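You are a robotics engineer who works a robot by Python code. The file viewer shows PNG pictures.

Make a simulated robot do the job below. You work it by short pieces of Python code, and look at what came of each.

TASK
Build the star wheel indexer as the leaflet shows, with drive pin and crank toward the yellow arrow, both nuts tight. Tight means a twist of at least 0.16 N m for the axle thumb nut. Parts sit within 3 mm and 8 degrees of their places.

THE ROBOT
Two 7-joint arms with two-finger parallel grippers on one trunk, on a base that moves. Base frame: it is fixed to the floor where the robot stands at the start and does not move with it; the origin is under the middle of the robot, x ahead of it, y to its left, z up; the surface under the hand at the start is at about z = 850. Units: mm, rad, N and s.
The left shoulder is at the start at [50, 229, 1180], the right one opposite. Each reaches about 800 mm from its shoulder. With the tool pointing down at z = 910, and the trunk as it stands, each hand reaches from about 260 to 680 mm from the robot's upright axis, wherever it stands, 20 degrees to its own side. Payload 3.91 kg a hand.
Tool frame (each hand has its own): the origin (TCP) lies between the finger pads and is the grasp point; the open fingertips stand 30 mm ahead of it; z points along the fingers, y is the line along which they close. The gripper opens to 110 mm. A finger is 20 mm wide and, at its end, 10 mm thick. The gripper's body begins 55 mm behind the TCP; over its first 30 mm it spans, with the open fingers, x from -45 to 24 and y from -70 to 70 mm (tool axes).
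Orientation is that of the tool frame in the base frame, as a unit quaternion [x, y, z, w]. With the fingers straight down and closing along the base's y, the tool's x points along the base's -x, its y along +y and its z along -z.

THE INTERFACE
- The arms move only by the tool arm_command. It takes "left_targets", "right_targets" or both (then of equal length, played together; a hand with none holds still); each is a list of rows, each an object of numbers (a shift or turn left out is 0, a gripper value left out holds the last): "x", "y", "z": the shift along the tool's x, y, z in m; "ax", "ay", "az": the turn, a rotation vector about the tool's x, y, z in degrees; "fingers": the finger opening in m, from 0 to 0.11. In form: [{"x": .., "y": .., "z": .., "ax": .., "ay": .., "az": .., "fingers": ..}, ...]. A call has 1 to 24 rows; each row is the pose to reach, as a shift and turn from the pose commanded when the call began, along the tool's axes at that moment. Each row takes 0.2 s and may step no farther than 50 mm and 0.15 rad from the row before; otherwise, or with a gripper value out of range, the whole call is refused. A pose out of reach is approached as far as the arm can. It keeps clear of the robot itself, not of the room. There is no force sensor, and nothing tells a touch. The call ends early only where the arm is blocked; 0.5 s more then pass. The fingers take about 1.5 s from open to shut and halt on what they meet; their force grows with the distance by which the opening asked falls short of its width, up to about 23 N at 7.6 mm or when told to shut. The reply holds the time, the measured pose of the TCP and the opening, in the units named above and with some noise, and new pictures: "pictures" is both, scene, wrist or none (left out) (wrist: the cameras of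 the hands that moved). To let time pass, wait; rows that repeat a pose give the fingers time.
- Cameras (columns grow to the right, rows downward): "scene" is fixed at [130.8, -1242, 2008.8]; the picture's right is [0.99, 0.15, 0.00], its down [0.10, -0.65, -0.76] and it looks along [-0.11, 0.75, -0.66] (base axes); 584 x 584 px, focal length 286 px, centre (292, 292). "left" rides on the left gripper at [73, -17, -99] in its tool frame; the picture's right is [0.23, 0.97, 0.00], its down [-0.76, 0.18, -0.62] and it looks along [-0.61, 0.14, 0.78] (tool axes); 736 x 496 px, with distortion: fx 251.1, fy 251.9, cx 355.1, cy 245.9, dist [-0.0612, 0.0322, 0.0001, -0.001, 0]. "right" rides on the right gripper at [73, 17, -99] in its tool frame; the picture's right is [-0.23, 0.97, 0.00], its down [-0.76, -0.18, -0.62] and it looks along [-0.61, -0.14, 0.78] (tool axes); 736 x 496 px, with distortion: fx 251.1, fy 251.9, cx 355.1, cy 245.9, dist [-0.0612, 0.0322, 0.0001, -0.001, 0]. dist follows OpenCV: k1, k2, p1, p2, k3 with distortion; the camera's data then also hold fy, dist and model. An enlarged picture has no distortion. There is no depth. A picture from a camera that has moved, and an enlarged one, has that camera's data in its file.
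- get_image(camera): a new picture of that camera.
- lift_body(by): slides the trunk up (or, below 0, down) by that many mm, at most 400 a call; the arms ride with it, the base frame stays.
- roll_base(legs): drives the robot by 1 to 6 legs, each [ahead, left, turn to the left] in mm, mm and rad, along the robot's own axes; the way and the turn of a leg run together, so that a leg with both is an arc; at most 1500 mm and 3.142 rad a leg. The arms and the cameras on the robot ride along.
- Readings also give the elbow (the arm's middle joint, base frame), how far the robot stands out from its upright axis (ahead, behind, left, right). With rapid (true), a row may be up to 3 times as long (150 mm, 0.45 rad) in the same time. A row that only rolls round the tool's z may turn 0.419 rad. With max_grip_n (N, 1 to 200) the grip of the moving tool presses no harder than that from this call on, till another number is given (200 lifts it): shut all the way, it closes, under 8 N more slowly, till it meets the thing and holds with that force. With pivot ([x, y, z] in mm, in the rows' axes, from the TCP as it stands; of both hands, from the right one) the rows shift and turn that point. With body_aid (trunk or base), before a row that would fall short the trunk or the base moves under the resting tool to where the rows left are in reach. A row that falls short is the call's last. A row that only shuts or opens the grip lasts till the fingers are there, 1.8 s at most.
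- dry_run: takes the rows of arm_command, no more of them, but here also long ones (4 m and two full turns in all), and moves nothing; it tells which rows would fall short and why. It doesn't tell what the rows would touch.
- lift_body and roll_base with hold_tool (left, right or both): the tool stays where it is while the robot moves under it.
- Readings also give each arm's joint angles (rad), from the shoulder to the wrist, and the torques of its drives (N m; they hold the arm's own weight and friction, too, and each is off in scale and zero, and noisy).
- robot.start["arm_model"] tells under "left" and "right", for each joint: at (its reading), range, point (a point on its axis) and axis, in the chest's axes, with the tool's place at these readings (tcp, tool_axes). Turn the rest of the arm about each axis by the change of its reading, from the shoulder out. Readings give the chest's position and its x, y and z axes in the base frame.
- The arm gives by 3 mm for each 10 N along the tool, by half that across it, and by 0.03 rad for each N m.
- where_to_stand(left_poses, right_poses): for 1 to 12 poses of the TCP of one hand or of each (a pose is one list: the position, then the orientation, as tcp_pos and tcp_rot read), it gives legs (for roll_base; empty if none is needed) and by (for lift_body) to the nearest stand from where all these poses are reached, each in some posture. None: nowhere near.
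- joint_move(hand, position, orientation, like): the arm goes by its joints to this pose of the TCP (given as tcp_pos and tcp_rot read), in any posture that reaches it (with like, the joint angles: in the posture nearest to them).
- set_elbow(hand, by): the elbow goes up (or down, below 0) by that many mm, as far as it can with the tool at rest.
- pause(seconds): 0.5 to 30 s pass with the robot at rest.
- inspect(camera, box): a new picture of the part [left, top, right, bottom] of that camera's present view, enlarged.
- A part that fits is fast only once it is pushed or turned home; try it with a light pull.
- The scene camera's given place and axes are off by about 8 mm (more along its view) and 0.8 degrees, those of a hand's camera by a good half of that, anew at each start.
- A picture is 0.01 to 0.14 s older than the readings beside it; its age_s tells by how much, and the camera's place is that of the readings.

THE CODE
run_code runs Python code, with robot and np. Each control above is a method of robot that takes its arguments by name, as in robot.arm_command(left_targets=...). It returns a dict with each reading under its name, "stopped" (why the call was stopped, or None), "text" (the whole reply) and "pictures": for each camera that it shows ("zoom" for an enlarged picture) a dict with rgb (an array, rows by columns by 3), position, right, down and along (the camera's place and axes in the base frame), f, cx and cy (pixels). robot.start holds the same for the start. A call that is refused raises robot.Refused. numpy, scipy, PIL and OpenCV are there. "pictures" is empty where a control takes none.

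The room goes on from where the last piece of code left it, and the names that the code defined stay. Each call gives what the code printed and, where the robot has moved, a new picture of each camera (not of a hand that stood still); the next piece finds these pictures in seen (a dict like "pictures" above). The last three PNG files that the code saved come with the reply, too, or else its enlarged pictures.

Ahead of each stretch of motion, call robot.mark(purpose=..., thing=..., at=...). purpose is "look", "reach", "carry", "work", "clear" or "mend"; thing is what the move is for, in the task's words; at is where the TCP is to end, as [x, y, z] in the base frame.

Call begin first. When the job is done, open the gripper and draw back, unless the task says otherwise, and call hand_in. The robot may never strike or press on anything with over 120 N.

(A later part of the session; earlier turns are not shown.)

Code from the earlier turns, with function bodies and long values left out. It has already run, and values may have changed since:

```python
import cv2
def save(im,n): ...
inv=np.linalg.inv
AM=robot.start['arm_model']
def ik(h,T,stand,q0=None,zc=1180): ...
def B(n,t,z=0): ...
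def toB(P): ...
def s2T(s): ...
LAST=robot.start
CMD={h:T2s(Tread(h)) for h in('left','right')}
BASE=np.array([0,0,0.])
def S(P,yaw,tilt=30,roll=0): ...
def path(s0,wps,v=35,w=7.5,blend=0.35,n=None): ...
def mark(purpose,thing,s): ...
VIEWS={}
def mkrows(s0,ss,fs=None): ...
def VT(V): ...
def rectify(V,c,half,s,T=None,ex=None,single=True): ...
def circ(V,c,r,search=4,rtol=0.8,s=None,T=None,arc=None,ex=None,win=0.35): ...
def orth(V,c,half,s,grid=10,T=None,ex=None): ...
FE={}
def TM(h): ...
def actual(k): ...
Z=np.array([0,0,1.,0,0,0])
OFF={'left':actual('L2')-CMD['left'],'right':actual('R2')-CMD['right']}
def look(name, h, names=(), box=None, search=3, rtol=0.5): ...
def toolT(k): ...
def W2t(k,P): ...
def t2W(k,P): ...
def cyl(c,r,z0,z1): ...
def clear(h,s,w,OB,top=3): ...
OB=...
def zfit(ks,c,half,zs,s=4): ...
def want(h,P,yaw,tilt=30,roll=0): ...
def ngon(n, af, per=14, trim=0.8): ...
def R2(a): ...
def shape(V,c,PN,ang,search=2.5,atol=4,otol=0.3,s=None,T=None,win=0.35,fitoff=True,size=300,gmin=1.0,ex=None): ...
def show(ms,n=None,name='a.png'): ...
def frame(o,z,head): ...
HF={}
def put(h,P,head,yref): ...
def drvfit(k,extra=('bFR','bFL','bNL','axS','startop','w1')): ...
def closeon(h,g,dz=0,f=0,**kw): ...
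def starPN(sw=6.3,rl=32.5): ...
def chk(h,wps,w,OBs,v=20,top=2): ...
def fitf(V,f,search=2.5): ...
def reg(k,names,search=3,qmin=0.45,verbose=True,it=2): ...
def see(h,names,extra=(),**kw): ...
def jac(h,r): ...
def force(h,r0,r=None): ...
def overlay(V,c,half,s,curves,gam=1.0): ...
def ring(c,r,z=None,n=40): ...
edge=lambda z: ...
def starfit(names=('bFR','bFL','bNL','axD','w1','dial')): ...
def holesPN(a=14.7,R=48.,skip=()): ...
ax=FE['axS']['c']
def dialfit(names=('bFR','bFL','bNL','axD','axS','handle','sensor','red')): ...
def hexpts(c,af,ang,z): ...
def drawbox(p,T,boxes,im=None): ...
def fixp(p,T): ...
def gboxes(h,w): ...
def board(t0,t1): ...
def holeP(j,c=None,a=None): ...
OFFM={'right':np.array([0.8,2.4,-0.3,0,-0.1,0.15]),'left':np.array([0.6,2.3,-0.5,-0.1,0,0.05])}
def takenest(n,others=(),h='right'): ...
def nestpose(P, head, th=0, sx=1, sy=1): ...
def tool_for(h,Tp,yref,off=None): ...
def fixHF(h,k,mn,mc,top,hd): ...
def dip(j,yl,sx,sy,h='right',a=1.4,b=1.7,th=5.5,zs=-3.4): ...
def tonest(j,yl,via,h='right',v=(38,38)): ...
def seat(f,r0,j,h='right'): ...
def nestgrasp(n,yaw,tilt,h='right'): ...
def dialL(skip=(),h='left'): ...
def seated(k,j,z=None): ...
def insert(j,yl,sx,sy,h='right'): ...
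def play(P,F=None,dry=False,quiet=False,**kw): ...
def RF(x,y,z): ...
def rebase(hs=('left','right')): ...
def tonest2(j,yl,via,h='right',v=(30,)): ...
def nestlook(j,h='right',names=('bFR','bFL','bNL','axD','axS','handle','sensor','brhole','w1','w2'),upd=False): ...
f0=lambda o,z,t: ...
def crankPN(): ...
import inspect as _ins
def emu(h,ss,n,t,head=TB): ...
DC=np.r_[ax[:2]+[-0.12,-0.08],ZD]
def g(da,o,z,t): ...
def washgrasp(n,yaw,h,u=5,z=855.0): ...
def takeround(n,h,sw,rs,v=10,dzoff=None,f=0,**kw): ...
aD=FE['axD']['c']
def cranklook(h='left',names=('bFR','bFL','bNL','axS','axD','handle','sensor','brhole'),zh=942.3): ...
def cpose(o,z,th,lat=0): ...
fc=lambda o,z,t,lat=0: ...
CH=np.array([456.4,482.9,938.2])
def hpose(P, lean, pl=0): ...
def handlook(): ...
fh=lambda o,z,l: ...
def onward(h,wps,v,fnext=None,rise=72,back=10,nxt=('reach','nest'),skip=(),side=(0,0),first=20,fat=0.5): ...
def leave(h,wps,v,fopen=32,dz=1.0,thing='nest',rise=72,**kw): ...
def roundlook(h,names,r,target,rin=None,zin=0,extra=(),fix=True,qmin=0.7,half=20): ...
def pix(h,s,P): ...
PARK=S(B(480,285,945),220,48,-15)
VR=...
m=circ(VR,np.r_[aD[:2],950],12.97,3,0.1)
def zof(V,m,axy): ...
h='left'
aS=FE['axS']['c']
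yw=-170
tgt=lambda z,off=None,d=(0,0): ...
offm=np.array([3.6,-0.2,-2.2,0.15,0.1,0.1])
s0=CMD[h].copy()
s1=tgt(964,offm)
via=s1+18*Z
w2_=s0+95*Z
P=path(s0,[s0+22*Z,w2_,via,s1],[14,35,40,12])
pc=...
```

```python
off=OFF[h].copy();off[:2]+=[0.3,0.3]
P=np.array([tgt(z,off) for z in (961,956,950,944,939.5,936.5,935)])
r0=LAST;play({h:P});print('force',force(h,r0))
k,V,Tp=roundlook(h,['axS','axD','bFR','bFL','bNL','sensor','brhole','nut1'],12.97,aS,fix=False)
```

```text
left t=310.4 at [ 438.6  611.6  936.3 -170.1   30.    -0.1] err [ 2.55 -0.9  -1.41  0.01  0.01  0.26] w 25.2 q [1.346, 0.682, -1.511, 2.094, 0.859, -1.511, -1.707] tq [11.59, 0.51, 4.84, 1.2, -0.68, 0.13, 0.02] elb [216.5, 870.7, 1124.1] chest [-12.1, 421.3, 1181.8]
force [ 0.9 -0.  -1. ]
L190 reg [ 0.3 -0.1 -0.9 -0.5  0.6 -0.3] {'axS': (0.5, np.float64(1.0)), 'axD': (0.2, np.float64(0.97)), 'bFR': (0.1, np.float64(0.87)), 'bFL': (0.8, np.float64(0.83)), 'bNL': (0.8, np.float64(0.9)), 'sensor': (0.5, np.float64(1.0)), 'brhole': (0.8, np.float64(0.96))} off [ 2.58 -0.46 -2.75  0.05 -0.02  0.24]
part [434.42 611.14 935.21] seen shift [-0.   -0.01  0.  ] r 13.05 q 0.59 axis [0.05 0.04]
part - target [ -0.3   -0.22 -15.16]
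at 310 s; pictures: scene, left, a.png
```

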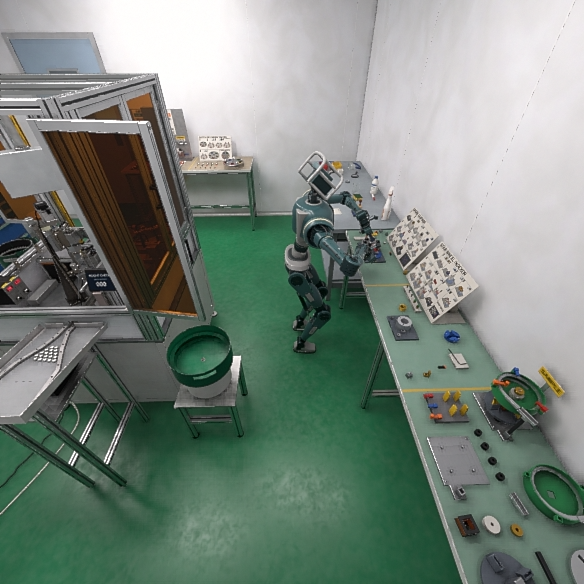

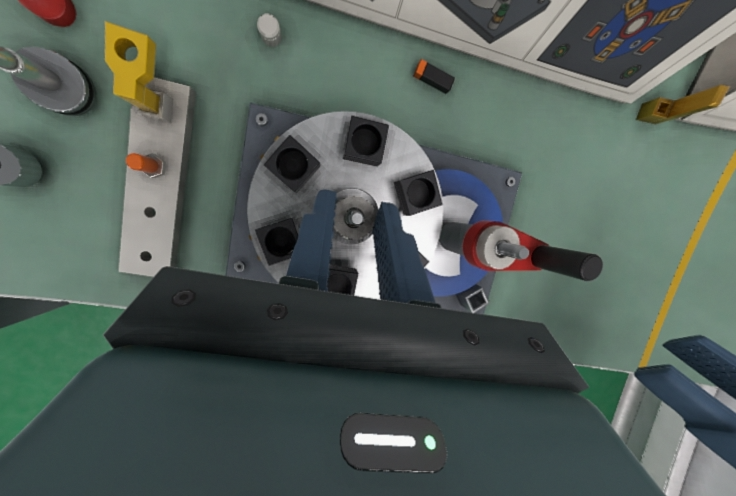

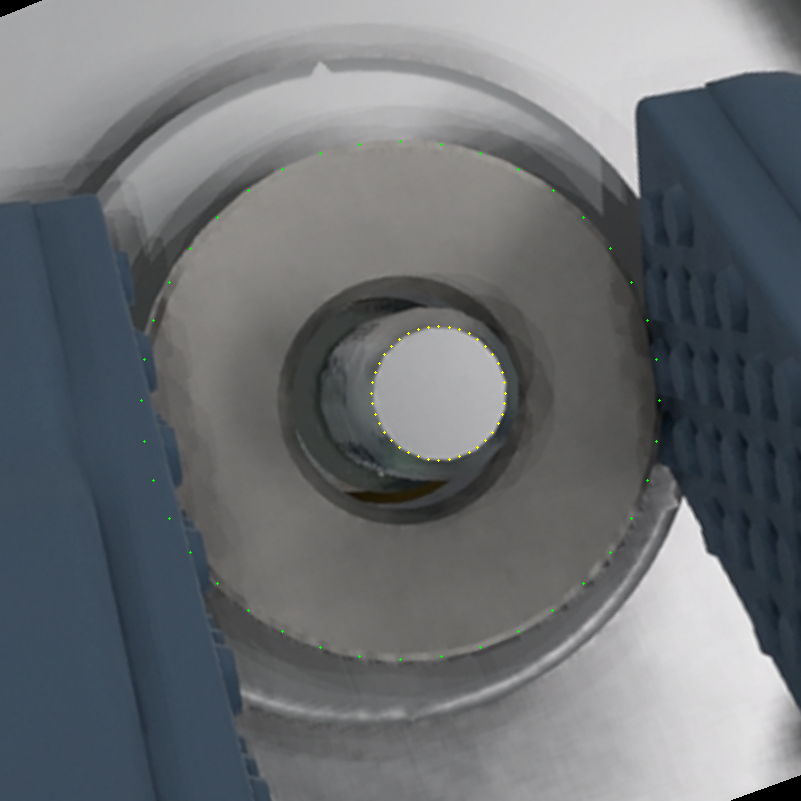

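```python
print(np.array(AM['left']['range']).round(2));print({k_:v for k_,v in LAST.items() if 'out' in k_ or 'ahead' in k_})
q0=LAST['left_joint angles']
for nm,c,z in(('nut1',FE['nut1']['c'],856),('nut2',FE['nut2']['c'],856),('axS',aS,945),('axS',aS,965),('axD',aD,958),('axD',aD,982)):
    for zc in (1182,1260):
        print(nm,zc,ik('left',s2T(S(np.r_[c[:2],z],-170,0)),BASE,q0,zc))
def dr(h,wps,v=120,w=20):
    P=path(CMD[h],wps,v,w);idx=np.unique(np.linspace(0,len(P)-1,min(len(P),24)).round().astype(int))
    return robot.dry_run(**{h+'_targets':mkrows(CMD[h],P[idx])})['text'][:700]
up=CMD['left']+60*Z
for c,z in((aS,945),(aD,960)):
    print(dr('left',[up,S(np.r_[c[:2],z+50],-110,0),S(np.r_[c[:2],z],-110,0),S(np.r_[c[:2],z],-425,0)],w=30))
print(dr('left',[up,S(np.r_[FE['nut2']['c'][:2],950],-150,0),S(np.r_[FE['nut2']['c'][:2],856],-150,0)]))
```

```text
[[-1.15  2.97]
 [-0.4   2.57]
 [-2.57  2.57]
 [ 0.03  2.51]
 [-2.86  2.86]
 [-2.01  2.01]
 [-3.    3.  ]]
{"left joints allow a turn about the tool's z of": [1.745, -5.585], 'stands out': [491.0, 295.0, 468.0, 572.0]}
nut1 1182 (array([ 1.22,  1.15, -1.45,  1.66,  1.41, -1.39, -2.6 ]), 0.0, array([  95.,  945., 1134.]))
nut1 1260 (array([ 1.09,  1.08, -1.5 ,  1.54,  1.35, -1.21, -2.62]), 0.0, array([ 108.,  935., 1185.]))
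nut2 1182 (array([ 1.4 ,  0.61, -1.62,  0.7 ,  1.57, -1.35, -3.  ]), 9.2, array([ 237.,  851., 1136.]))
nut2 1260 (array([ 1.27,  0.55, -1.65,  0.61,  1.57, -1.18, -3.  ]), 19.0, array([ 240.,  835., 1178.]))
axS 1182 (array([ 1.36,  0.57, -1.35,  1.69,  1.41, -1.7 , -2.02]), 0.0, array([ 244.,  841., 1130.]))
axS 1260 (array([ 1.25,  0.56, -1.43,  1.65,  1.29, -1.55, -2.05]), 0.0, array([ 237.,  838., 1175.]))
axS 1182 (array([ 1.39,  0.56, -1.33,  1.69,  1.44, -1.73, -2.02]), 0.0, array([ 246.,  841., 1139.]))
axS 1260 (array([ 1.28,  0.56, -1.41,  1.66,  1.32, -1.59, -2.04]), 0.0, array([ 239.,  839., 1184.]))
axD 1182 (array([ 1.39,  0.3 , -1.34,  1.54,  1.39, -1.74, -1.92]), 0.0, array([ 285.,  770., 1131.]))
axD 1260 (array([ 1.26,  0.3 , -1.41,  1.5 ,  1.27, -1.61, -1.95]), 0.0, array([ 277.,  768., 1172.]))
axD 1182 (array([ 1.45,  0.3 , -1.34,  1.54,  1.44, -1.76, -1.91]), 0.0, array([ 288.,  770., 1149.]))
axD 1260 (array([ 1.3 ,  0.3 , -1.39,  1.52,  1.31, -1.65, -1.94]), 0.0, array([ 280.,  770., 1183.]))
left hand would fall short: row 9, 10, 11, 12, 13, 14, 15 (row 9: joint 7 at its end (1 is at the shoulder); short by 1.0 mm and 0.384 rad; another posture of the arm reaches the last pose; with body_aid the robot looks for a place from which the rows are in reach)
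left hand would fall short: row 9, 10, 11, 12, 13, 14, 15 (row 9: joint 7 at its end (1 is at the shoulder); short by 1.0 mm and 0.279 rad; another posture of the arm reaches the last pose; with body_aid the robot looks for a place from which the rows are in reach)
every row is in reach
at 310 s; pictures: scene
```

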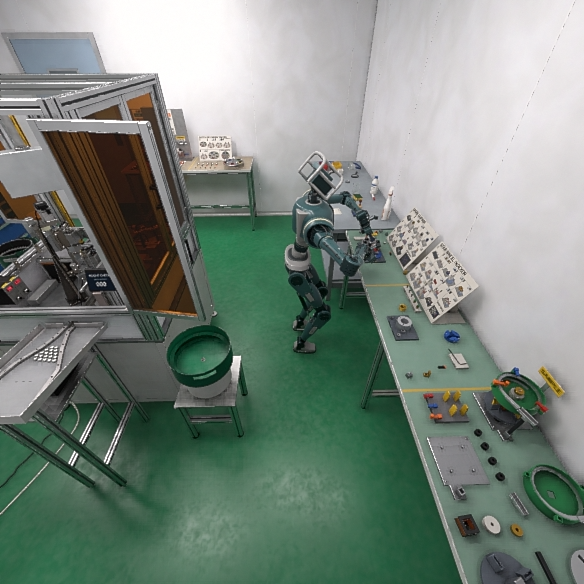

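```python
for c,z in((aS,945),(aD,960)):
    print(dr('left',[up,S(np.r_[c[:2],z+50],100,0),S(np.r_[c[:2],z],100,0),S(np.r_[c[:2],z],-215,0)],w=30))
for nm in('nut1','nut2'):
  for yw in(-170,-140,-110,-80,-50):
    s=S(np.r_[FE[nm]['c'][:2],854],yw,0)
    print(nm,yw,clear('left',s,42,{k_:x for k_,x in OB.items() if k_!=nm},3),ik('left',s2T(s),BASE,[1.3,1,-1.5,1.3,1.4,-1.4,-2.4+np.radians(yw+170)],1182)[:2])
```

```text
every row is in reach
every row is in reach
nut1 -170 [(42.4, 'holder', 'up1'), (47.1, 'rod', 'rail'), (51.4, 'sensor', 'up1')] (array([ 1.26,  1.15, -1.51,  1.66,  1.43, -1.36, -2.6 ]), 0.0)
nut1 -140 [(32.7, 'rod', 'rail'), (42.2, 'holder', 'up1'), (51.3, 'sensor', 'up1')] (array([ 1.26,  1.15, -1.51,  1.66,  1.43, -1.36, -2.08]), 0.0)
nut1 -110 [(27.2, 'rod', 'up1'), (51.6, 'holder', 'up1'), (60.0, 'sensor', 'up1')] (array([ 1.26,  1.15, -1.51,  1.66,  1.43, -1.36, -1.55]), 0.0)
nut1 -80 [(26.9, 'rod', 'up1'), (66.8, 'holder', 'mid-1'), (68.7, 'red', 'up1')] (array([ 1.26,  1.15, -1.51,  1.66,  1.43, -1.36, -1.03]), 0.0)
nut1 -50 [(37.9, 'rod', 'rail'), (51.2, 'holder', 'up-1'), (73.0, 'red', 'up1')] (array([ 1.26,  1.15, -1.51,  1.66,  1.43, -1.36, -0.51]), 0.0)
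nut2 -170 [(21.3, 'red', 'up1'), (56.6, 'leaflet', 'rail'), (63.4, 'rod', 'box')] (array([ 1.4 ,  0.61, -1.62,  0.7 ,  1.57, -1.35, -3.  ]), 9.4)
nut2 -140 [(33.5, 'red', 'up1'), (60.6, 'leaflet', 'rail'), (65.9, 'rod', 'box')] (array([ 1.35,  0.54, -1.46,  0.55,  1.47, -1.41, -2.59]), 0.0)
nut2 -110 [(23.8, 'red', 'up-1'), (56.4, 'leaflet', 'rail'), (57.2, 'rod', 'rail')] (array([ 1.35,  0.54, -1.46,  0.55,  1.47, -1.41, -2.06]), 0.0)
nut2 -80 [(7.1, 'red', 'up-1'), (47.5, 'rod', 'rail'), (65.0, 'leaflet', 'box')] (array([ 1.35,  0.54, -1.46,  0.55,  1.47, -1.41, -1.54]), 0.0)
nut2 -50 [(3.9, 'red', 'up-1'), (49.6, 'rod', 'rail'), (69.0, 'bracket', 'rail')] (array([ 1.35,  0.54, -1.46,  0.55,  1.47, -1.41, -1.02]), 0.0)
at 310 s; pictures: scene
```

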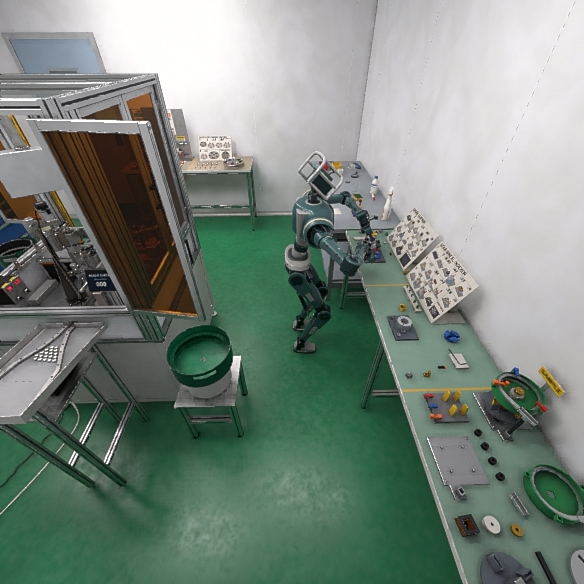

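```python
h='left'
OB['axS']=np.vstack([cyl(aS,5,920,950.4),cyl(aS,18,912,925),cyl(aS,13,925,933)])
OFFM['left']=np.array([2.6,-0.3,-3.0,0.1,0.05,0.1])
yn=-60
sn=S(np.r_[FE['nut1']['c'][:2],854.5],yn,0)
via=S(np.r_[B(520,660)[:2],995],-125,16)-OFFM[h];via2=S(np.r_[FE['nut1']['c'][:2]+[2,-6],950],-75,2)-OFFM[h]
leave(h,[via,via2,sn+24*Z-OFFM[h]],[40,40,20],fopen=34,dz=-2.2,thing='washer',rise=45,back=3,fnext=44,nxt=('reach','thumb nut'))
k,V=see(h,['nut1','sensor','brhole','red','nut2','bNL','bFL'],[dict(c=FE['nut1']['c'],r=19)],qmin=0.6)
m=circ(V,FE['nut1']['c'],14.7,2,0.5);m2=circ(V,m['c'],4.6,1,1.0);show(dict(o=m,i=m2));print(actual(k),sn)
save(orth(V,FE['nut1']['c'],24,16,0),'b.png')
```

```text
clearance [((14.3, 'nut1', 'tip-1'), 20), ((15.2, 'axS', 'tip1'), 2), ((20.0, 'nut1', 'tip1'), 19)] 21
left t=315.8 at [378.1 858.8 876.8 -59.7   0.    0. ] err [ 3.48 -0.57 -4.7   0.35  0.05  0.1 ] w 44.2 q [1.124, 1.14, -1.255, 1.681, 1.381, -1.497, -0.682] tq [10.07, 2.87, 4.92, 0.47, 0.04, -0.07, -0.04] elb [93.9, 942.3, 1124.5] chest [-12.5, 421.3, 1180.2]
L191 reg [-0.4  0.1  1.1  0.7 -0.1 -1.6] {'nut1': (2.7, np.float64(0.87)), 'nut2': (0.8, np.float64(0.98))} off [ 3.66 -0.92 -6.03  0.34  0.    0.07]
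o [376.79 859.58 865.72] r/off 14.50 q 0.87 
i [376.79 859.59 865.72] r/off 5.14 q 0.85 
[378.2752812  858.45097921 875.47072665 -59.75911832  -0.04546242  -0.03254561] [377.21956247 859.06730194 854.5        -60.           0.           0.        ]
at 316 s; pictures: scene, left, a.png, b.png
```

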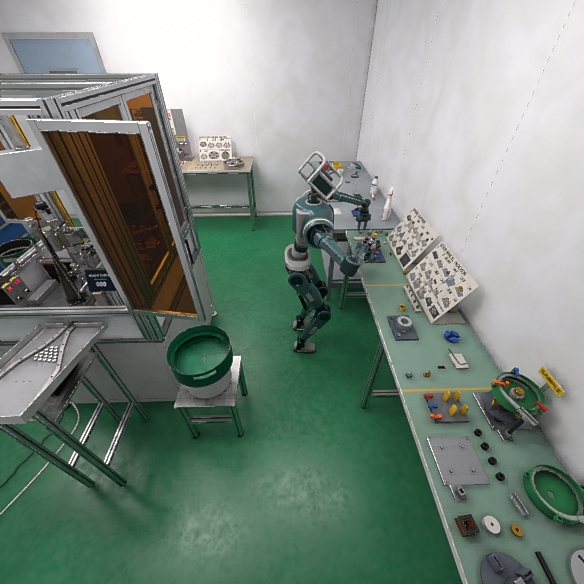

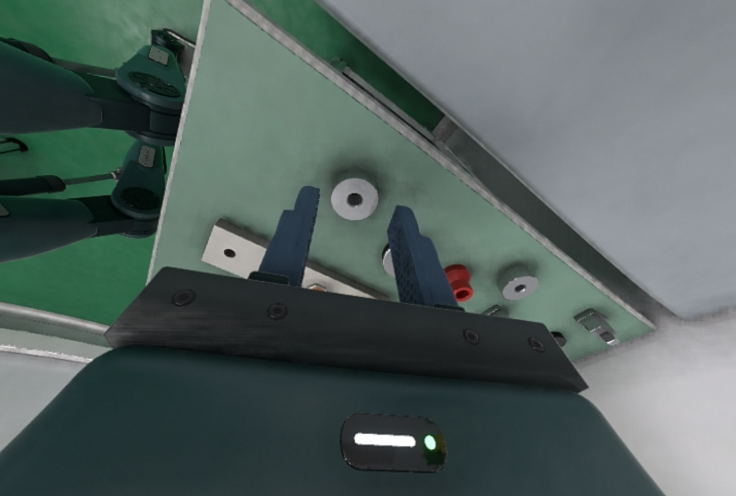

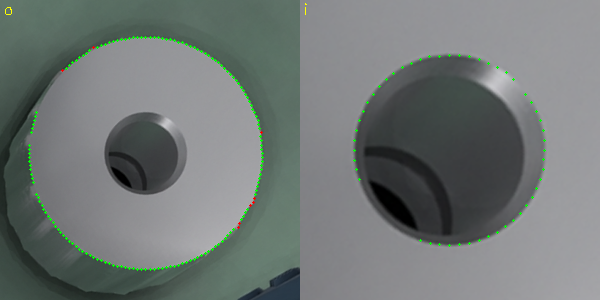

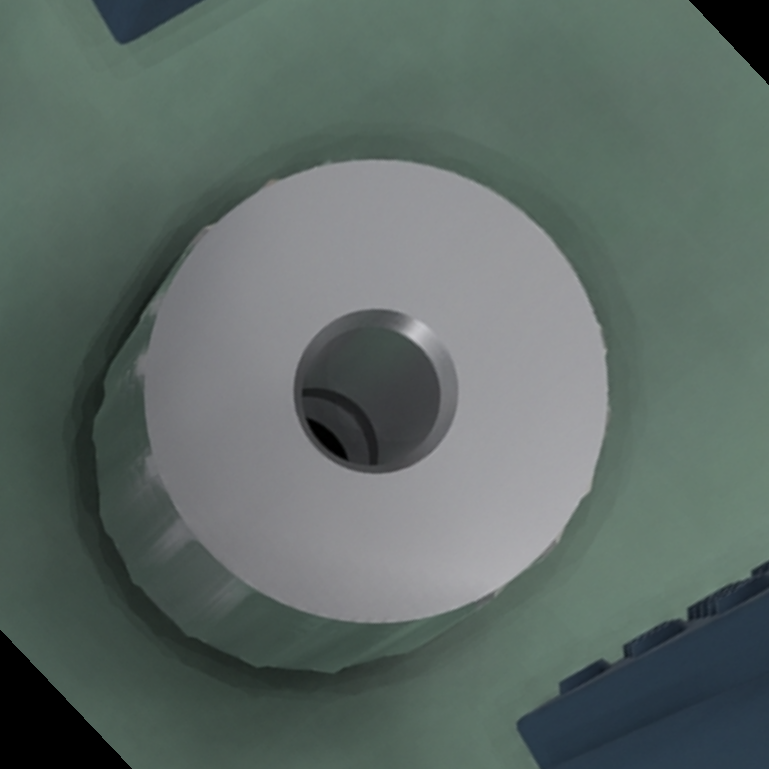

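```python
sn=S(np.r_[FE['nut1']['c'][:2],855.3],yn,0)
OFF[h]=np.array([3.2,0.2,-4.3,0.3,0,0.05])
s1=sn-OFF[h];s1[3:]=CMD[h][3:]
play({h:path(CMD[h],[s1],10)})
k,V=see(h,['nut1','nut2'],[dict(c=FE['nut1']['c'],r=19)],qmin=0.6)
m=circ(V,FE['nut1']['c'],14.6,2,0.5);m2=circ(V,m['c'],5.15,1,0.4);show(dict(o=m,i=m2));print(actual(k),W2t(k,m['c']),W2t(k,m2['c']))
KN1=k
for kk in ('L172','L173','L182','L183','L189','L191',k):
    try:
        mm=circ(VIEWS[kk],FE['nut1']['c'],5.15,2,0.4);print(kk,mm['c'].round(2),mm['r'].round(2),round(mm['q'],2),VT(VIEWS[kk])[:3,3].round(0))
    except Exception as e:print(kk,e)
```

```text
left t=316.9 at [377.  857.8 856.2 -60.    0.    0. ] err [ 2.98 -1.07 -3.4   0.1   0.05  0.1 ] w 44.2 q [1.087, 1.129, -1.267, 1.667, 1.358, -1.454, -0.684] tq [9.61, 3.37, 5.05, 0.89, -0.13, 0.08, -0.06] elb [94.3, 943.4, 1116.1] chest [-12.5, 421.4, 1180.2]
L192 reg [ 1.6  0.4  0.7  0.1  0.6 -0.8] {'nut1': (2.8, np.float64(0.89)), 'nut2': (0.8, np.float64(0.95))} off [ 2.79 -1.25 -4.54  0.16  0.1  -0.1 ]
o [376.71 859.55 865.72] r/off 14.53 q 0.90 
i [376.71 859.57 865.72] r/off 5.15 q 0.98 
[376.8068271  857.61304337 855.06305337 -59.93842912   0.04582586  -0.19545441] [ 1.73630387  0.85248162 19.34505042] [ 1.7503504   0.85693919 19.34504645]
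L172 [377.18 859.08 865.72] 5.2 0.69 [ 378.  781. 1053.]
L173 'NoneType' object is not subscriptable
L182 [377.25 859.04 865.72] 5.19 0.93 [ 323.  834. 1023.]
L183 'NoneType' object is not subscriptable
L189 [377.08 859.08 865.72] 5.11 0.77 [ 434.  630. 1113.]
L191 [376.79 859.6  865.72] 5.13 0.85 [ 325.  913. 1006.]
L192 [376.71 859.57 865.72] 5.15 0.97 [324. 912. 985.]
at 317 s; pictures: scene, left, a.png
```

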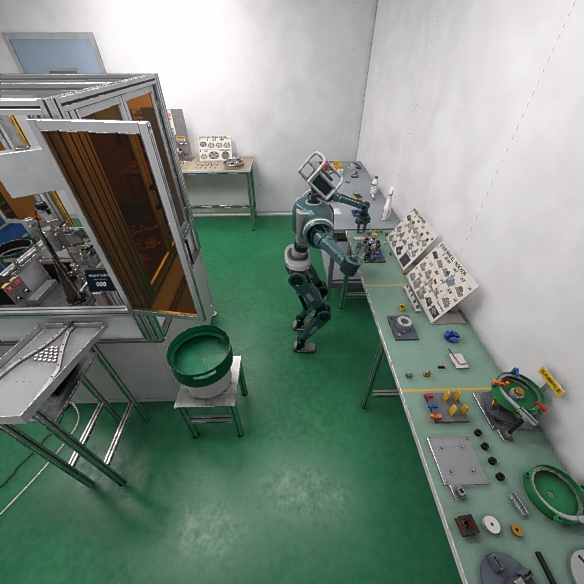

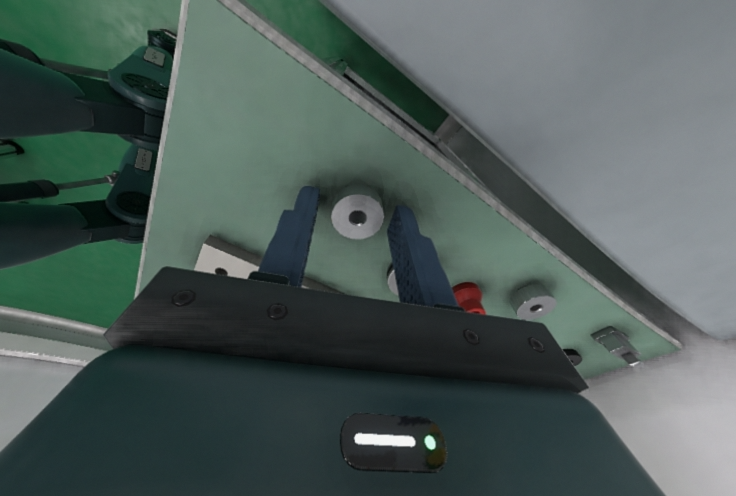

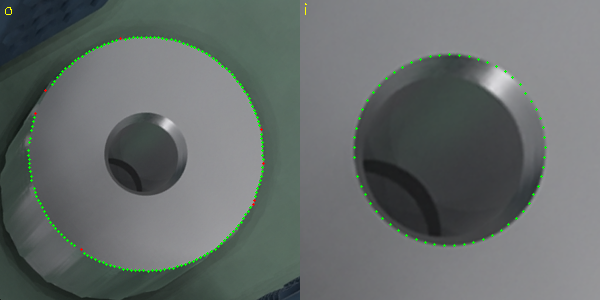

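```python
s=CMD[h].copy();R_=s2T(s)[:3,:3];s[:3]+=R_[:,0]*1.2+R_[:,1]*0.85
play({h:np.array([s,s])},{h:[None,0]})
FE['nut2']['c'][2]=865.6
def nutin(k,c,r=14.55):
    V=VIEWS[k];m=circ(V,c,5.15,2.5,0.4);mo=circ(V,m['c'],r,1,0.4);print('nut in tool',W2t(k,m['c']).round(2),'r',m['r'].round(2),mo['r'].round(2),'q',round(m['q'],2),round(mo['q'],2));return m,mo
V=look('L193',h,[dict(c=FE['nut1']['c'],r=19)]);V['Tr']=V['tcp']@TM(h);k='L193';print(actual(k))
m,mo=nutin(k,FE['nut1']['c']);show(dict(a=m,b=mo))
V2=VIEWS[KN1];print('by reading before:',(inv(V2['tcp'])@np.r_[FE['nut1']['c'],1])[:3])
```

```text
left t=318.0 at [377.7 859.  855.7 -60.    0.    0. ] err [ 3.54 -1.33 -3.9   0.1   0.05  0.1 ] w 28.5 q [1.086, 1.131, -1.267, 1.662, 1.358, -1.454, -0.689] tq [10.51, 3.74, 5.13, 1.01, -0.02, -0.02, 0.02] elb [94.3, 943.4, 1116.1] chest [-12.5, 421.4, 1180.2]
[377.7        859.         855.7        -60.00145556   0.           0.        ]
nut in tool [-0.29  0.19 19.98] r 5.2 14.66 q 0.97 0.75
a [378.01 858.84 865.72] r/off 5.20 q 0.97 
b [378.02 858.83 865.72] r/off 14.66 q 0.75 
by reading before: [ 0.98775536  0.82377255 20.48358183]
at 318 s; pictures: scene, left, a.png
```

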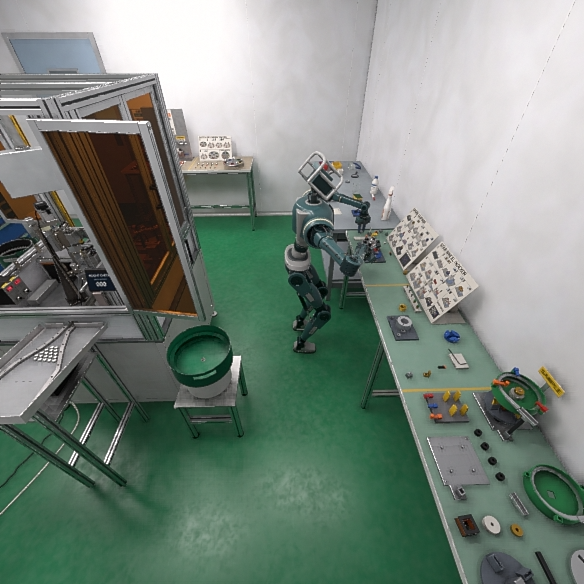

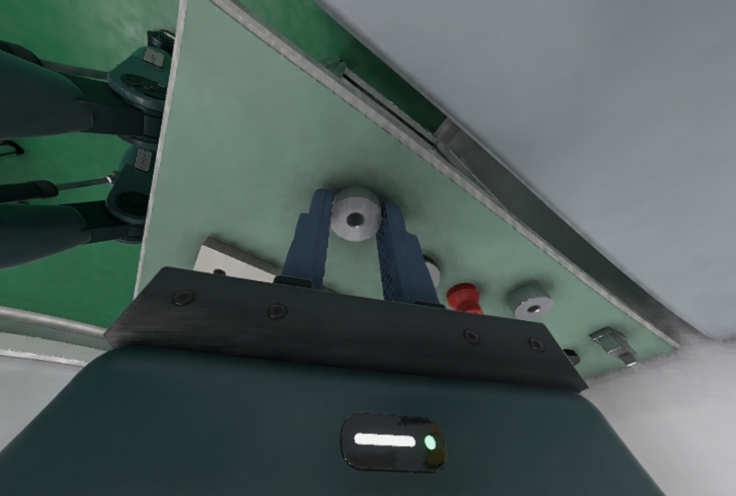

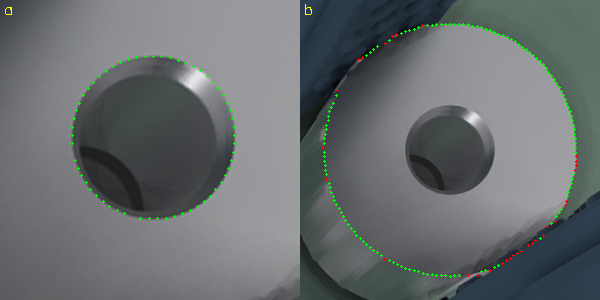

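```python
HF[h]=inv(toolT(k))@frame(t2W(k,[0,0.1,19.7]),[0,0,1],0);OB.pop('nut1');FE['nut1_old']=FE.pop('nut1')
s0=CMD[h].copy();offm=np.array([2.8,-0.4,-2.6,0.1,0.05,0.1])
Y0=100
s1=S(np.r_[aS[:2],963],Y0,0)-offm
w1=s0+30*Z;w1[3]+=4
w2_=S(np.r_[B(520,745)[:2],965],-15,0)-offm;w3=S(np.r_[aS[:2]+[-2,10],990],85,0)-offm
P=path(s0,[w1,w2_,w3,s1],[16,35,40,14],w=8)
print([(s+offm)[:4].round(0) for s in P]);print(min(clear(h,s+offm,30,OB,1)[0] for s in P))
pc=min((round(float(np.linalg.norm(x-(s[:3]+offm[:3]),axis=1).min()),1),kk) for s in P[1:-3] for kk,x in OB.items());print(pc);assert pc[0]>22
mark('carry','thumb nut',s1-8*Z);play({h:P});OFF[h]=offm.copy()
FE['htop']=dict(c=np.array([457.0,481.1,968.2]),r=7.9,sg=3)
k,V=see(h,['axD','bFR','bFL','bNL','sensor','brhole'],[dict(c=np.r_[aS[:2],972],r=19),dict(c=np.r_[aS[:2],933],r=19),dict(c=DC,r=70)],qmin=0.6)
print(actual(k)[:3]-aS)
m,mo=nutin(k,t2W(k,[0,0,19.7]))
kR,VR=see('right',['bFR','axD','disc2'],[dict(c=np.r_[aS[:2],955],r=30)],qmin=0.6)
save(np.hstack([orth(V,np.r_[aS[:2],950],35,10,0),orth(VR,np.r_[aS[:2],955],45,700/90,0)[:701,:701]]),'a.png')
```

```text
[array([377., 860., 862., -59.]), array([377., 859., 877., -57.]), array([378., 856., 892., -53.]), array([380., 850., 906., -46.]), array([382., 843., 921., -38.]), array([384., 836., 935., -31.]), array([386., 829., 950., -23.]), array([389., 819., 961., -15.]), array([392., 806., 967.,  -8.]), array([395., 791., 969.,   0.]), array([399., 776., 971.,   8.]), array([402., 760., 973.,  15.]), array([405., 745., 975.,  23.]), array([409., 730., 976.,  31.]), array([412., 714., 978.,  38.]), array([416., 699., 980.,  46.]), array([419., 684., 982.,  54.]), array([422., 668., 984.,  61.]), array([426., 653., 986.,  69.]), array([429., 638., 988.,  77.]), array([432.,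 625., 986.,  84.]), array([434., 617., 978.,  91.]), array([434., 613., 967.,  98.]), array([435., 611., 963., 100.])]
(16.1, 'axS', 'tip-1')
(36.7, 'axS')
left t=323.3 at [436.5 610.1 963.9 100.    0.   -0.2] err [ 4.57 -1.65 -1.7   0.08  0.06 -0.06] w 28.5 q [1.344, 0.536, -1.26, 1.682, 1.393, -1.777, 2.688] tq [13.87, 0.47, 4.93, 1.16, -0.01, 0.07, -0.04] elb [247.9, 833.7, 1126.8] chest [-12.5, 421.4, 1179.8]
L193 reg [-0.3 -1.1 -0.5  0.   0.1  0.3] {'axD': (0.1, np.float64(1.0)), 'bFL': (0.2, np.float64(0.85))} off [ 4.48 -1.85 -3.02  0.13  0.19 -0.14]
[ 1.67619019 -1.44718997 12.19734402]
nut in tool [-0.18  0.15 19.7 ] r 5.2 14.6 q 0.7 0.65
R194 reg [ 0.1 -0.2 -0.3  0.1 -0.2  0.6] {'bFR': (1.0, np.float64(0.9)), 'axD': (0.4, np.float64(0.87)), 'disc2': (0.8, np.float64(0.72))} off [ 0.41  2.83  1.07  0.35 -0.02 -0.39]
at 323 s; pictures: scene, left, a.png
```

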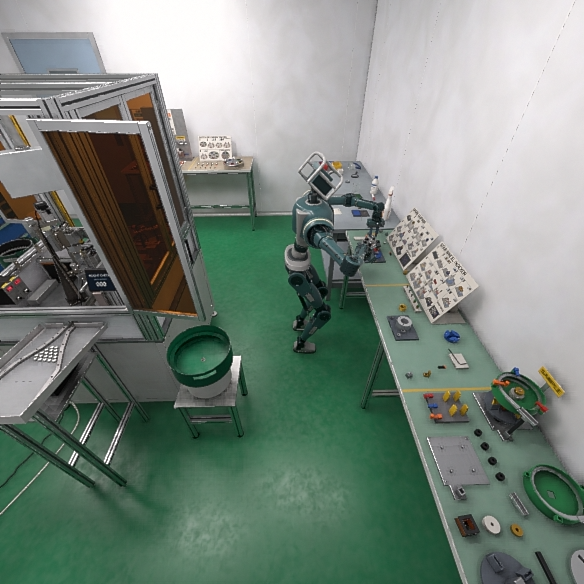

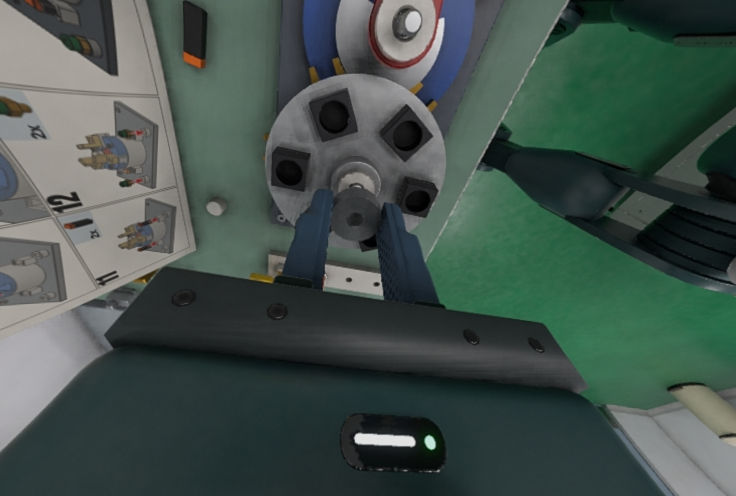

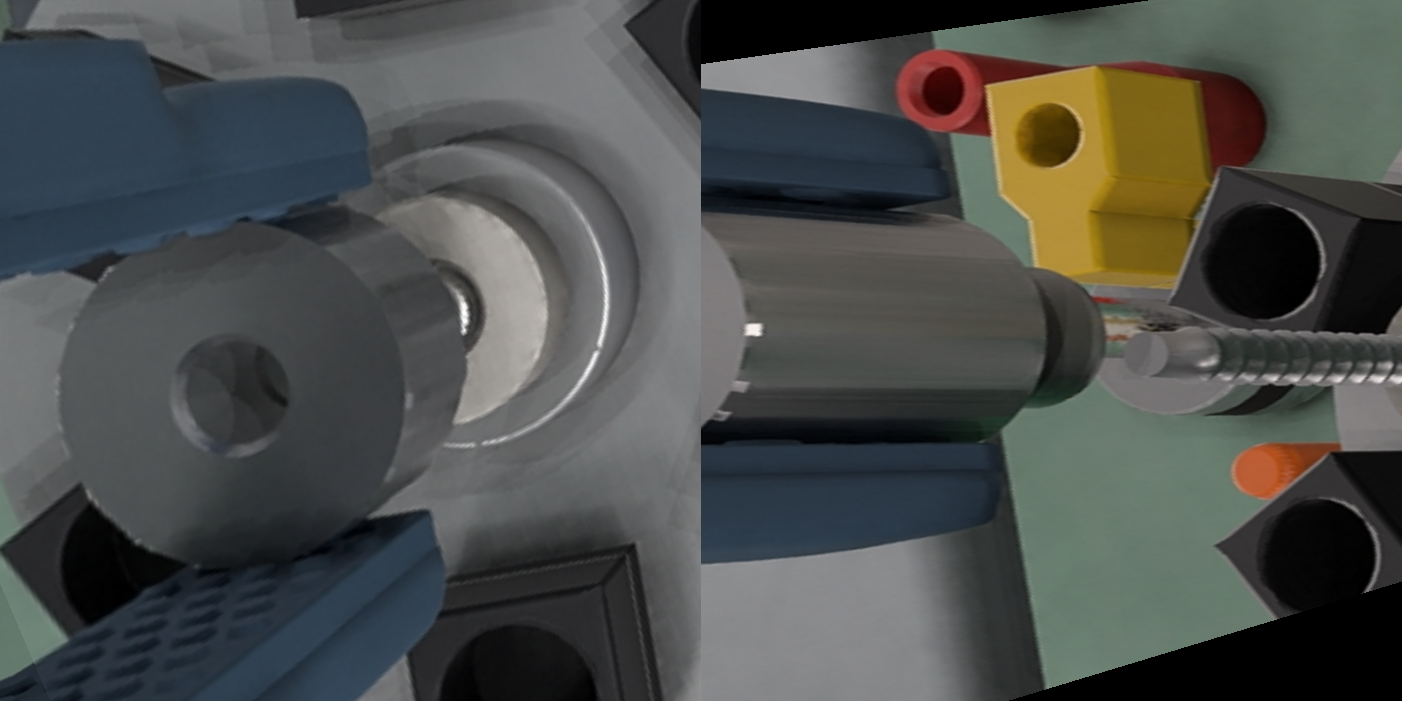

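```python
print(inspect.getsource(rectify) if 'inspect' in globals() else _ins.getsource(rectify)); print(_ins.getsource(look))
def side(V,a,zc,half=24,s=14,rings=()):
    o=VT(V)[:3,3];d=np.r_[(a-o)[:2],0];d/=np.linalg.norm(d);l=np.cross([0,0,1],d);ex=np.c_[[0,0,1],l,-d];c=np.r_[a[:2],zc]
    im,lab,g=rectify(V,c,half,s,None,ex);im=np.ascontiguousarray((255*(np.clip(im,0,255)/255)**0.75).astype(np.uint8));c0=(im.shape[0]-1)/2
    for z in np.arange(np.ceil((zc-half)/5)*5,zc+half,5):
        v=int(c0-(z-zc)*s);cv2.putText(im,'%d'%z,(2,v+4),0,0.4,(255,0,0),1);cv2.line(im,(30,v),(40,v),(255,0,0));cv2.drawMarker(im,(int(c0),v),(255,0,255),cv2.MARKER_CROSS,5,1)
    for P,col in rings:
        Q=o+(P-o)*(((c-o)@d)/((P-o)@d))[:,None]
        for q in Q:cv2.circle(im,(int(round(c0-((q-c)@l)*s)),int(round(c0-(q[2]-zc)*s))),1,col,-1)
    return im
nt=t2W(k,[-0.18,0.15,19.7])
save(side(VR,aS,955,26,16,[(ring(nt,14.6),(0,255,0)),(ring(nt-[0,0,13],14.6),(0,255,255)),(ring(nt-[0,0,17.2],8.5),(255,255,0)),(ring(aS,3,n=16),(255,0,0))]),'a.png');print(nt)
```

```text
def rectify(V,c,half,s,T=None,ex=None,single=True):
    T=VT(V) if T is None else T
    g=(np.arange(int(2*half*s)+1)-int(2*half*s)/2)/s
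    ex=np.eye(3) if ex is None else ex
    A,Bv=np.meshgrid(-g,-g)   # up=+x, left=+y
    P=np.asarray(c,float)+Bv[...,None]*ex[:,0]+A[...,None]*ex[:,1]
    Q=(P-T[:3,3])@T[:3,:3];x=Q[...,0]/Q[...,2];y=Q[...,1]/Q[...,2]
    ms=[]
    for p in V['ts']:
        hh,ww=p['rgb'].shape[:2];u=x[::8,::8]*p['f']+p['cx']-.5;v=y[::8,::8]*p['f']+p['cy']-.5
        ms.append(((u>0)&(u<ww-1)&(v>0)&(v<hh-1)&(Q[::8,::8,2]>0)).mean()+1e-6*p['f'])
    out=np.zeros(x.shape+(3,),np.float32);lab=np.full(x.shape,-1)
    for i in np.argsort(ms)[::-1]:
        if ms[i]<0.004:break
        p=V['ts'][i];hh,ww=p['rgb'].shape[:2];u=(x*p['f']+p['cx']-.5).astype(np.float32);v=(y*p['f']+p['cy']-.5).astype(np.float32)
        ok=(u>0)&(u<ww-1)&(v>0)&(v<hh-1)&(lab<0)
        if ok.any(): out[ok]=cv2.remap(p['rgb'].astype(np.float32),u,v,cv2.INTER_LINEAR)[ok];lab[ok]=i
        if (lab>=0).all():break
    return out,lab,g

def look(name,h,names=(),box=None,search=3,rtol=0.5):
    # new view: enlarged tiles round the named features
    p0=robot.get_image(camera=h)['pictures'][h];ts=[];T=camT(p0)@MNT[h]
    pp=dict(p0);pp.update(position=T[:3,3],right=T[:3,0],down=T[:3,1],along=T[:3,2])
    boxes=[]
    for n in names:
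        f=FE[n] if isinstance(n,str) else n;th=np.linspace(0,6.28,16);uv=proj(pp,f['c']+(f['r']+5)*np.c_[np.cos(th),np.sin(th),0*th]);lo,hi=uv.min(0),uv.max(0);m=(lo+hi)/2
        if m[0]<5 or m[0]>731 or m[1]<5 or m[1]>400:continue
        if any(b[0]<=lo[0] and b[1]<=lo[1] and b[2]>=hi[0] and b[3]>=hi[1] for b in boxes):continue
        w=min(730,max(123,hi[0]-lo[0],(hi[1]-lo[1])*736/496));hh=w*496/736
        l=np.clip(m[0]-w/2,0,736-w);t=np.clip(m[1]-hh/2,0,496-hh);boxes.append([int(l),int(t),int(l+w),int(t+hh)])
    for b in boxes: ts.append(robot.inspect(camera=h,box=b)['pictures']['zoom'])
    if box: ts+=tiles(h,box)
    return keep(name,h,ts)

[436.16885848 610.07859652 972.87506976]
at 323 s; pictures: a.png
```

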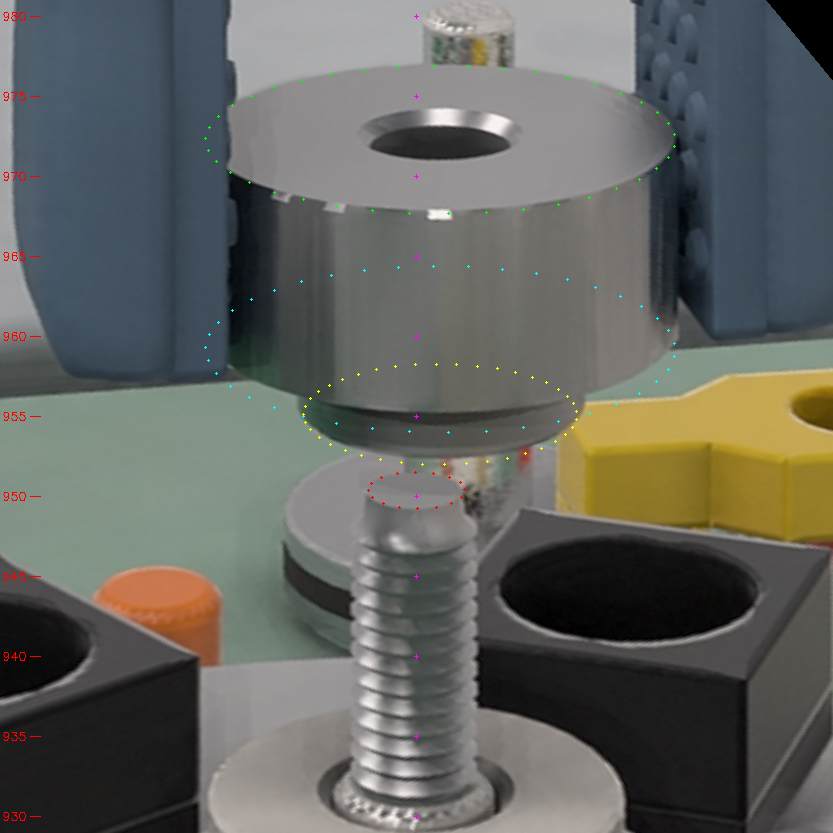

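```python
off=OFF[h].copy();off[:2]+=[-0.15,0.05];off[2]=-2.7
NZ=10.3  # nut top above the finger tips
sN=lambda ztop,yaw,a=aS:S(np.r_[a[:2],ztop-NZ],yaw,0)-np.r_[off[:3],0,0.1,-0.08]
P=np.array([sN(z,Y0) for z in (971.5,969.5,967,964.5,963)])
r0=LAST;mark('work','thumb nut',sN(948,Y0));play({h:P});print('force',force(h,r0))
def nutside(a,zguess,name='a.png',half=24,s=14,pr=True):
    kR,VR=see('right',['bFR','disc2'],[dict(c=np.r_[a[:2],zguess-8],r=30)],qmin=0.6,verbose=False)
    VR['Tr']=TRP
    im=side(VR,a,zguess-8,half,s)
    if name:save(im,name)
    return VR,im
TRP=VT(VR).copy()
VR,im=nutside(aS,964)
```

```text
left t=324.5 at [433.7 613.  952.5 100.    0.3  -0.4] err [ 3.33 -0.16 -2.9  -0.02  0.38 -0.46] w 28.5 q [1.323, 0.55, -1.265, 1.698, 1.377, -1.758, 2.684] tq [12.88, 1.22, 4.51, 1.11, 0.14, -0.48, -0.01] elb [242.8, 842.1, 1119.3] chest [-12.2, 421.2, 1179.8]
force [ 2.  -1.6  0.5]
at 325 s; pictures: scene, left, a.png
```

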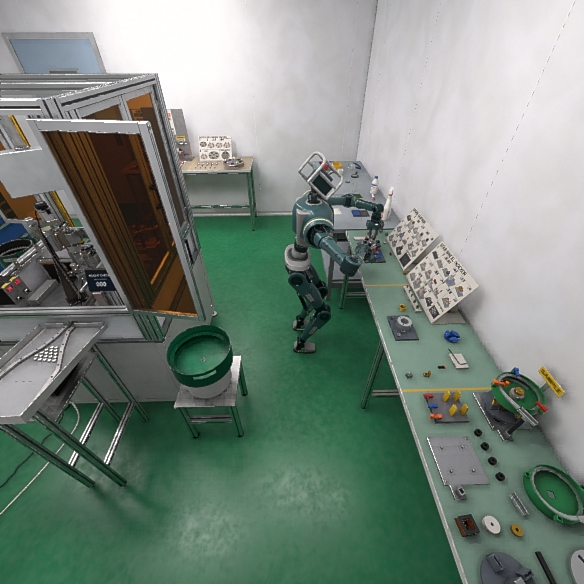

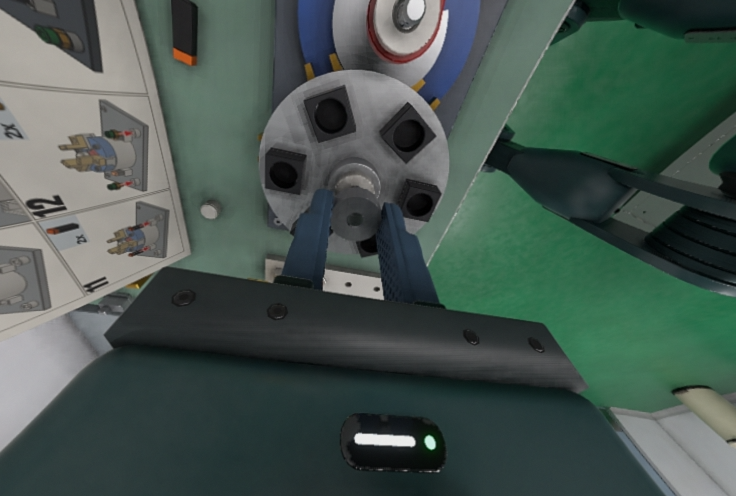

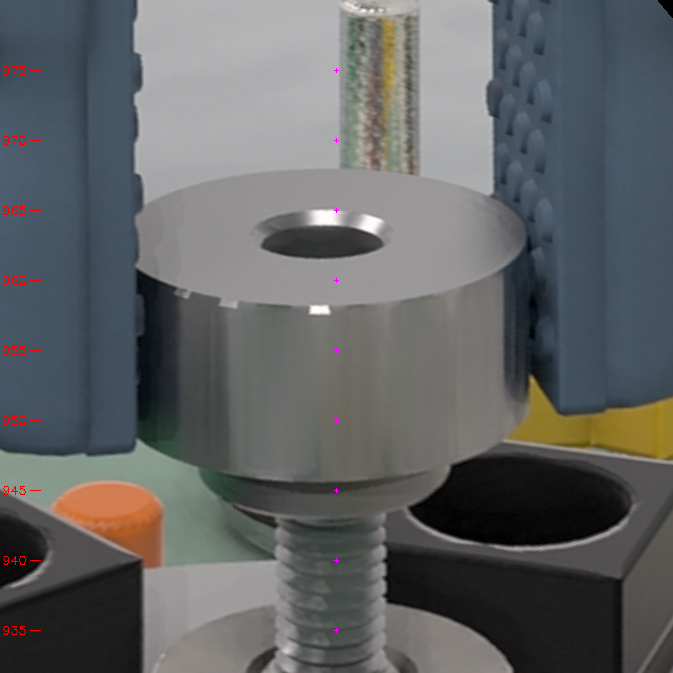

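```python
off[:2]=[3.6,-1.0]
P=np.array([sN(z,Y0) for z in (962,960.8,959.8)])
play({h:P});print('force',force(h,r0))
VR,im=nutside(aS,961)
```

```text
left t=325.3 at [434.8 611.7 949.4  99.8   0.3  -0.2] err [ 3.72 -0.67 -2.8  -0.18  0.36 -0.3 ] w 28.5 q [1.318, 0.546, -1.271, 1.693, 1.372, -1.754, 2.683] tq [14.14, 0.78, 5.04, 0.79, 0.05, -0.15, 0.03] elb [243.0, 838.9, 1118.5] chest [-12.4, 421.4, 1179.8]
force [ 0.7 -0.8 -0.8]
at 325 s; pictures: scene, left, a.png
```

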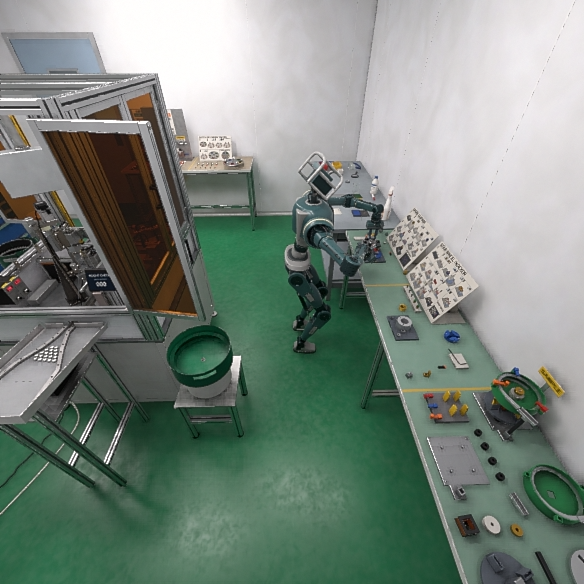

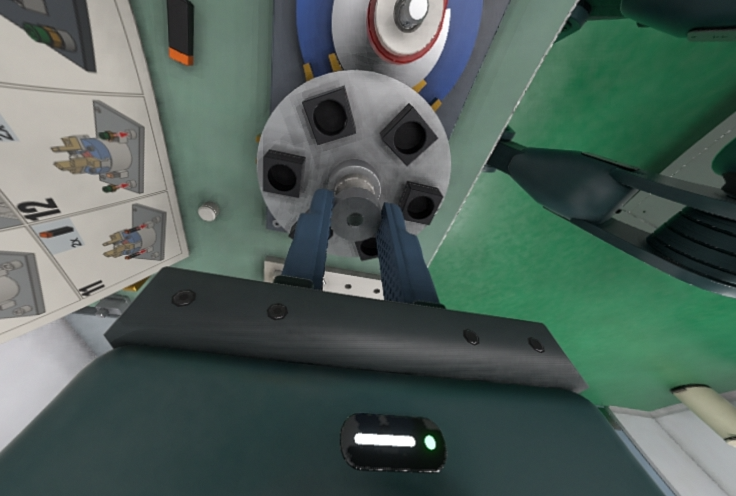

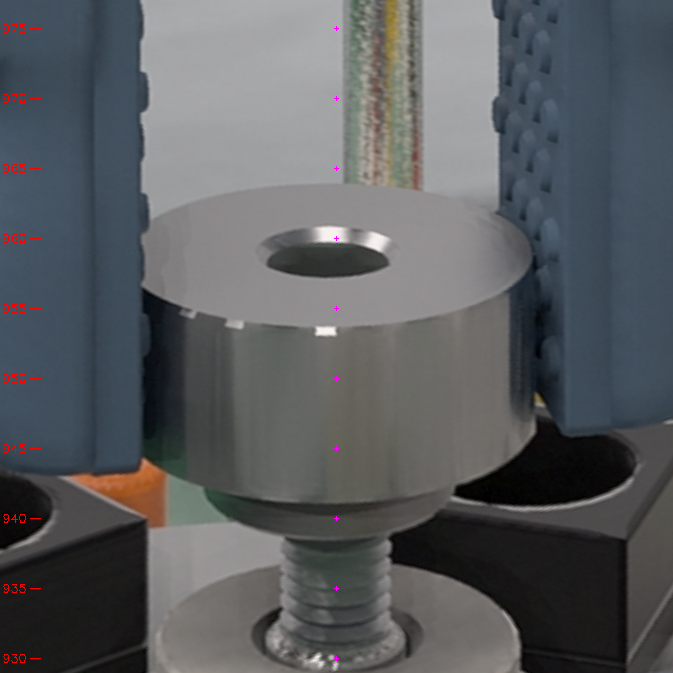

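```python
P=np.array([sN(z,Y0) for z in (958.5,957,955.8)])
play({h:P});print('force',force(h,r0))
VR,im=nutside(aS,957)
```

```text
left t=326.4 at [435.2 611.5 944.9  99.8   0.4  -0.2] err [ 4.13 -0.86 -3.3  -0.18  0.52 -0.29] w 28.7 q [1.309, 0.546, -1.272, 1.691, 1.365, -1.745, 2.679] tq [14.05, 1.98, 4.55, 0.81, -0.15, -0.8, -0.06] elb [240.3, 840.1, 1113.1] chest [-12.3, 421.1, 1179.8]
force [ 1.8 -3.6 -0.8]
at 326 s; pictures: scene, left, a.png
```

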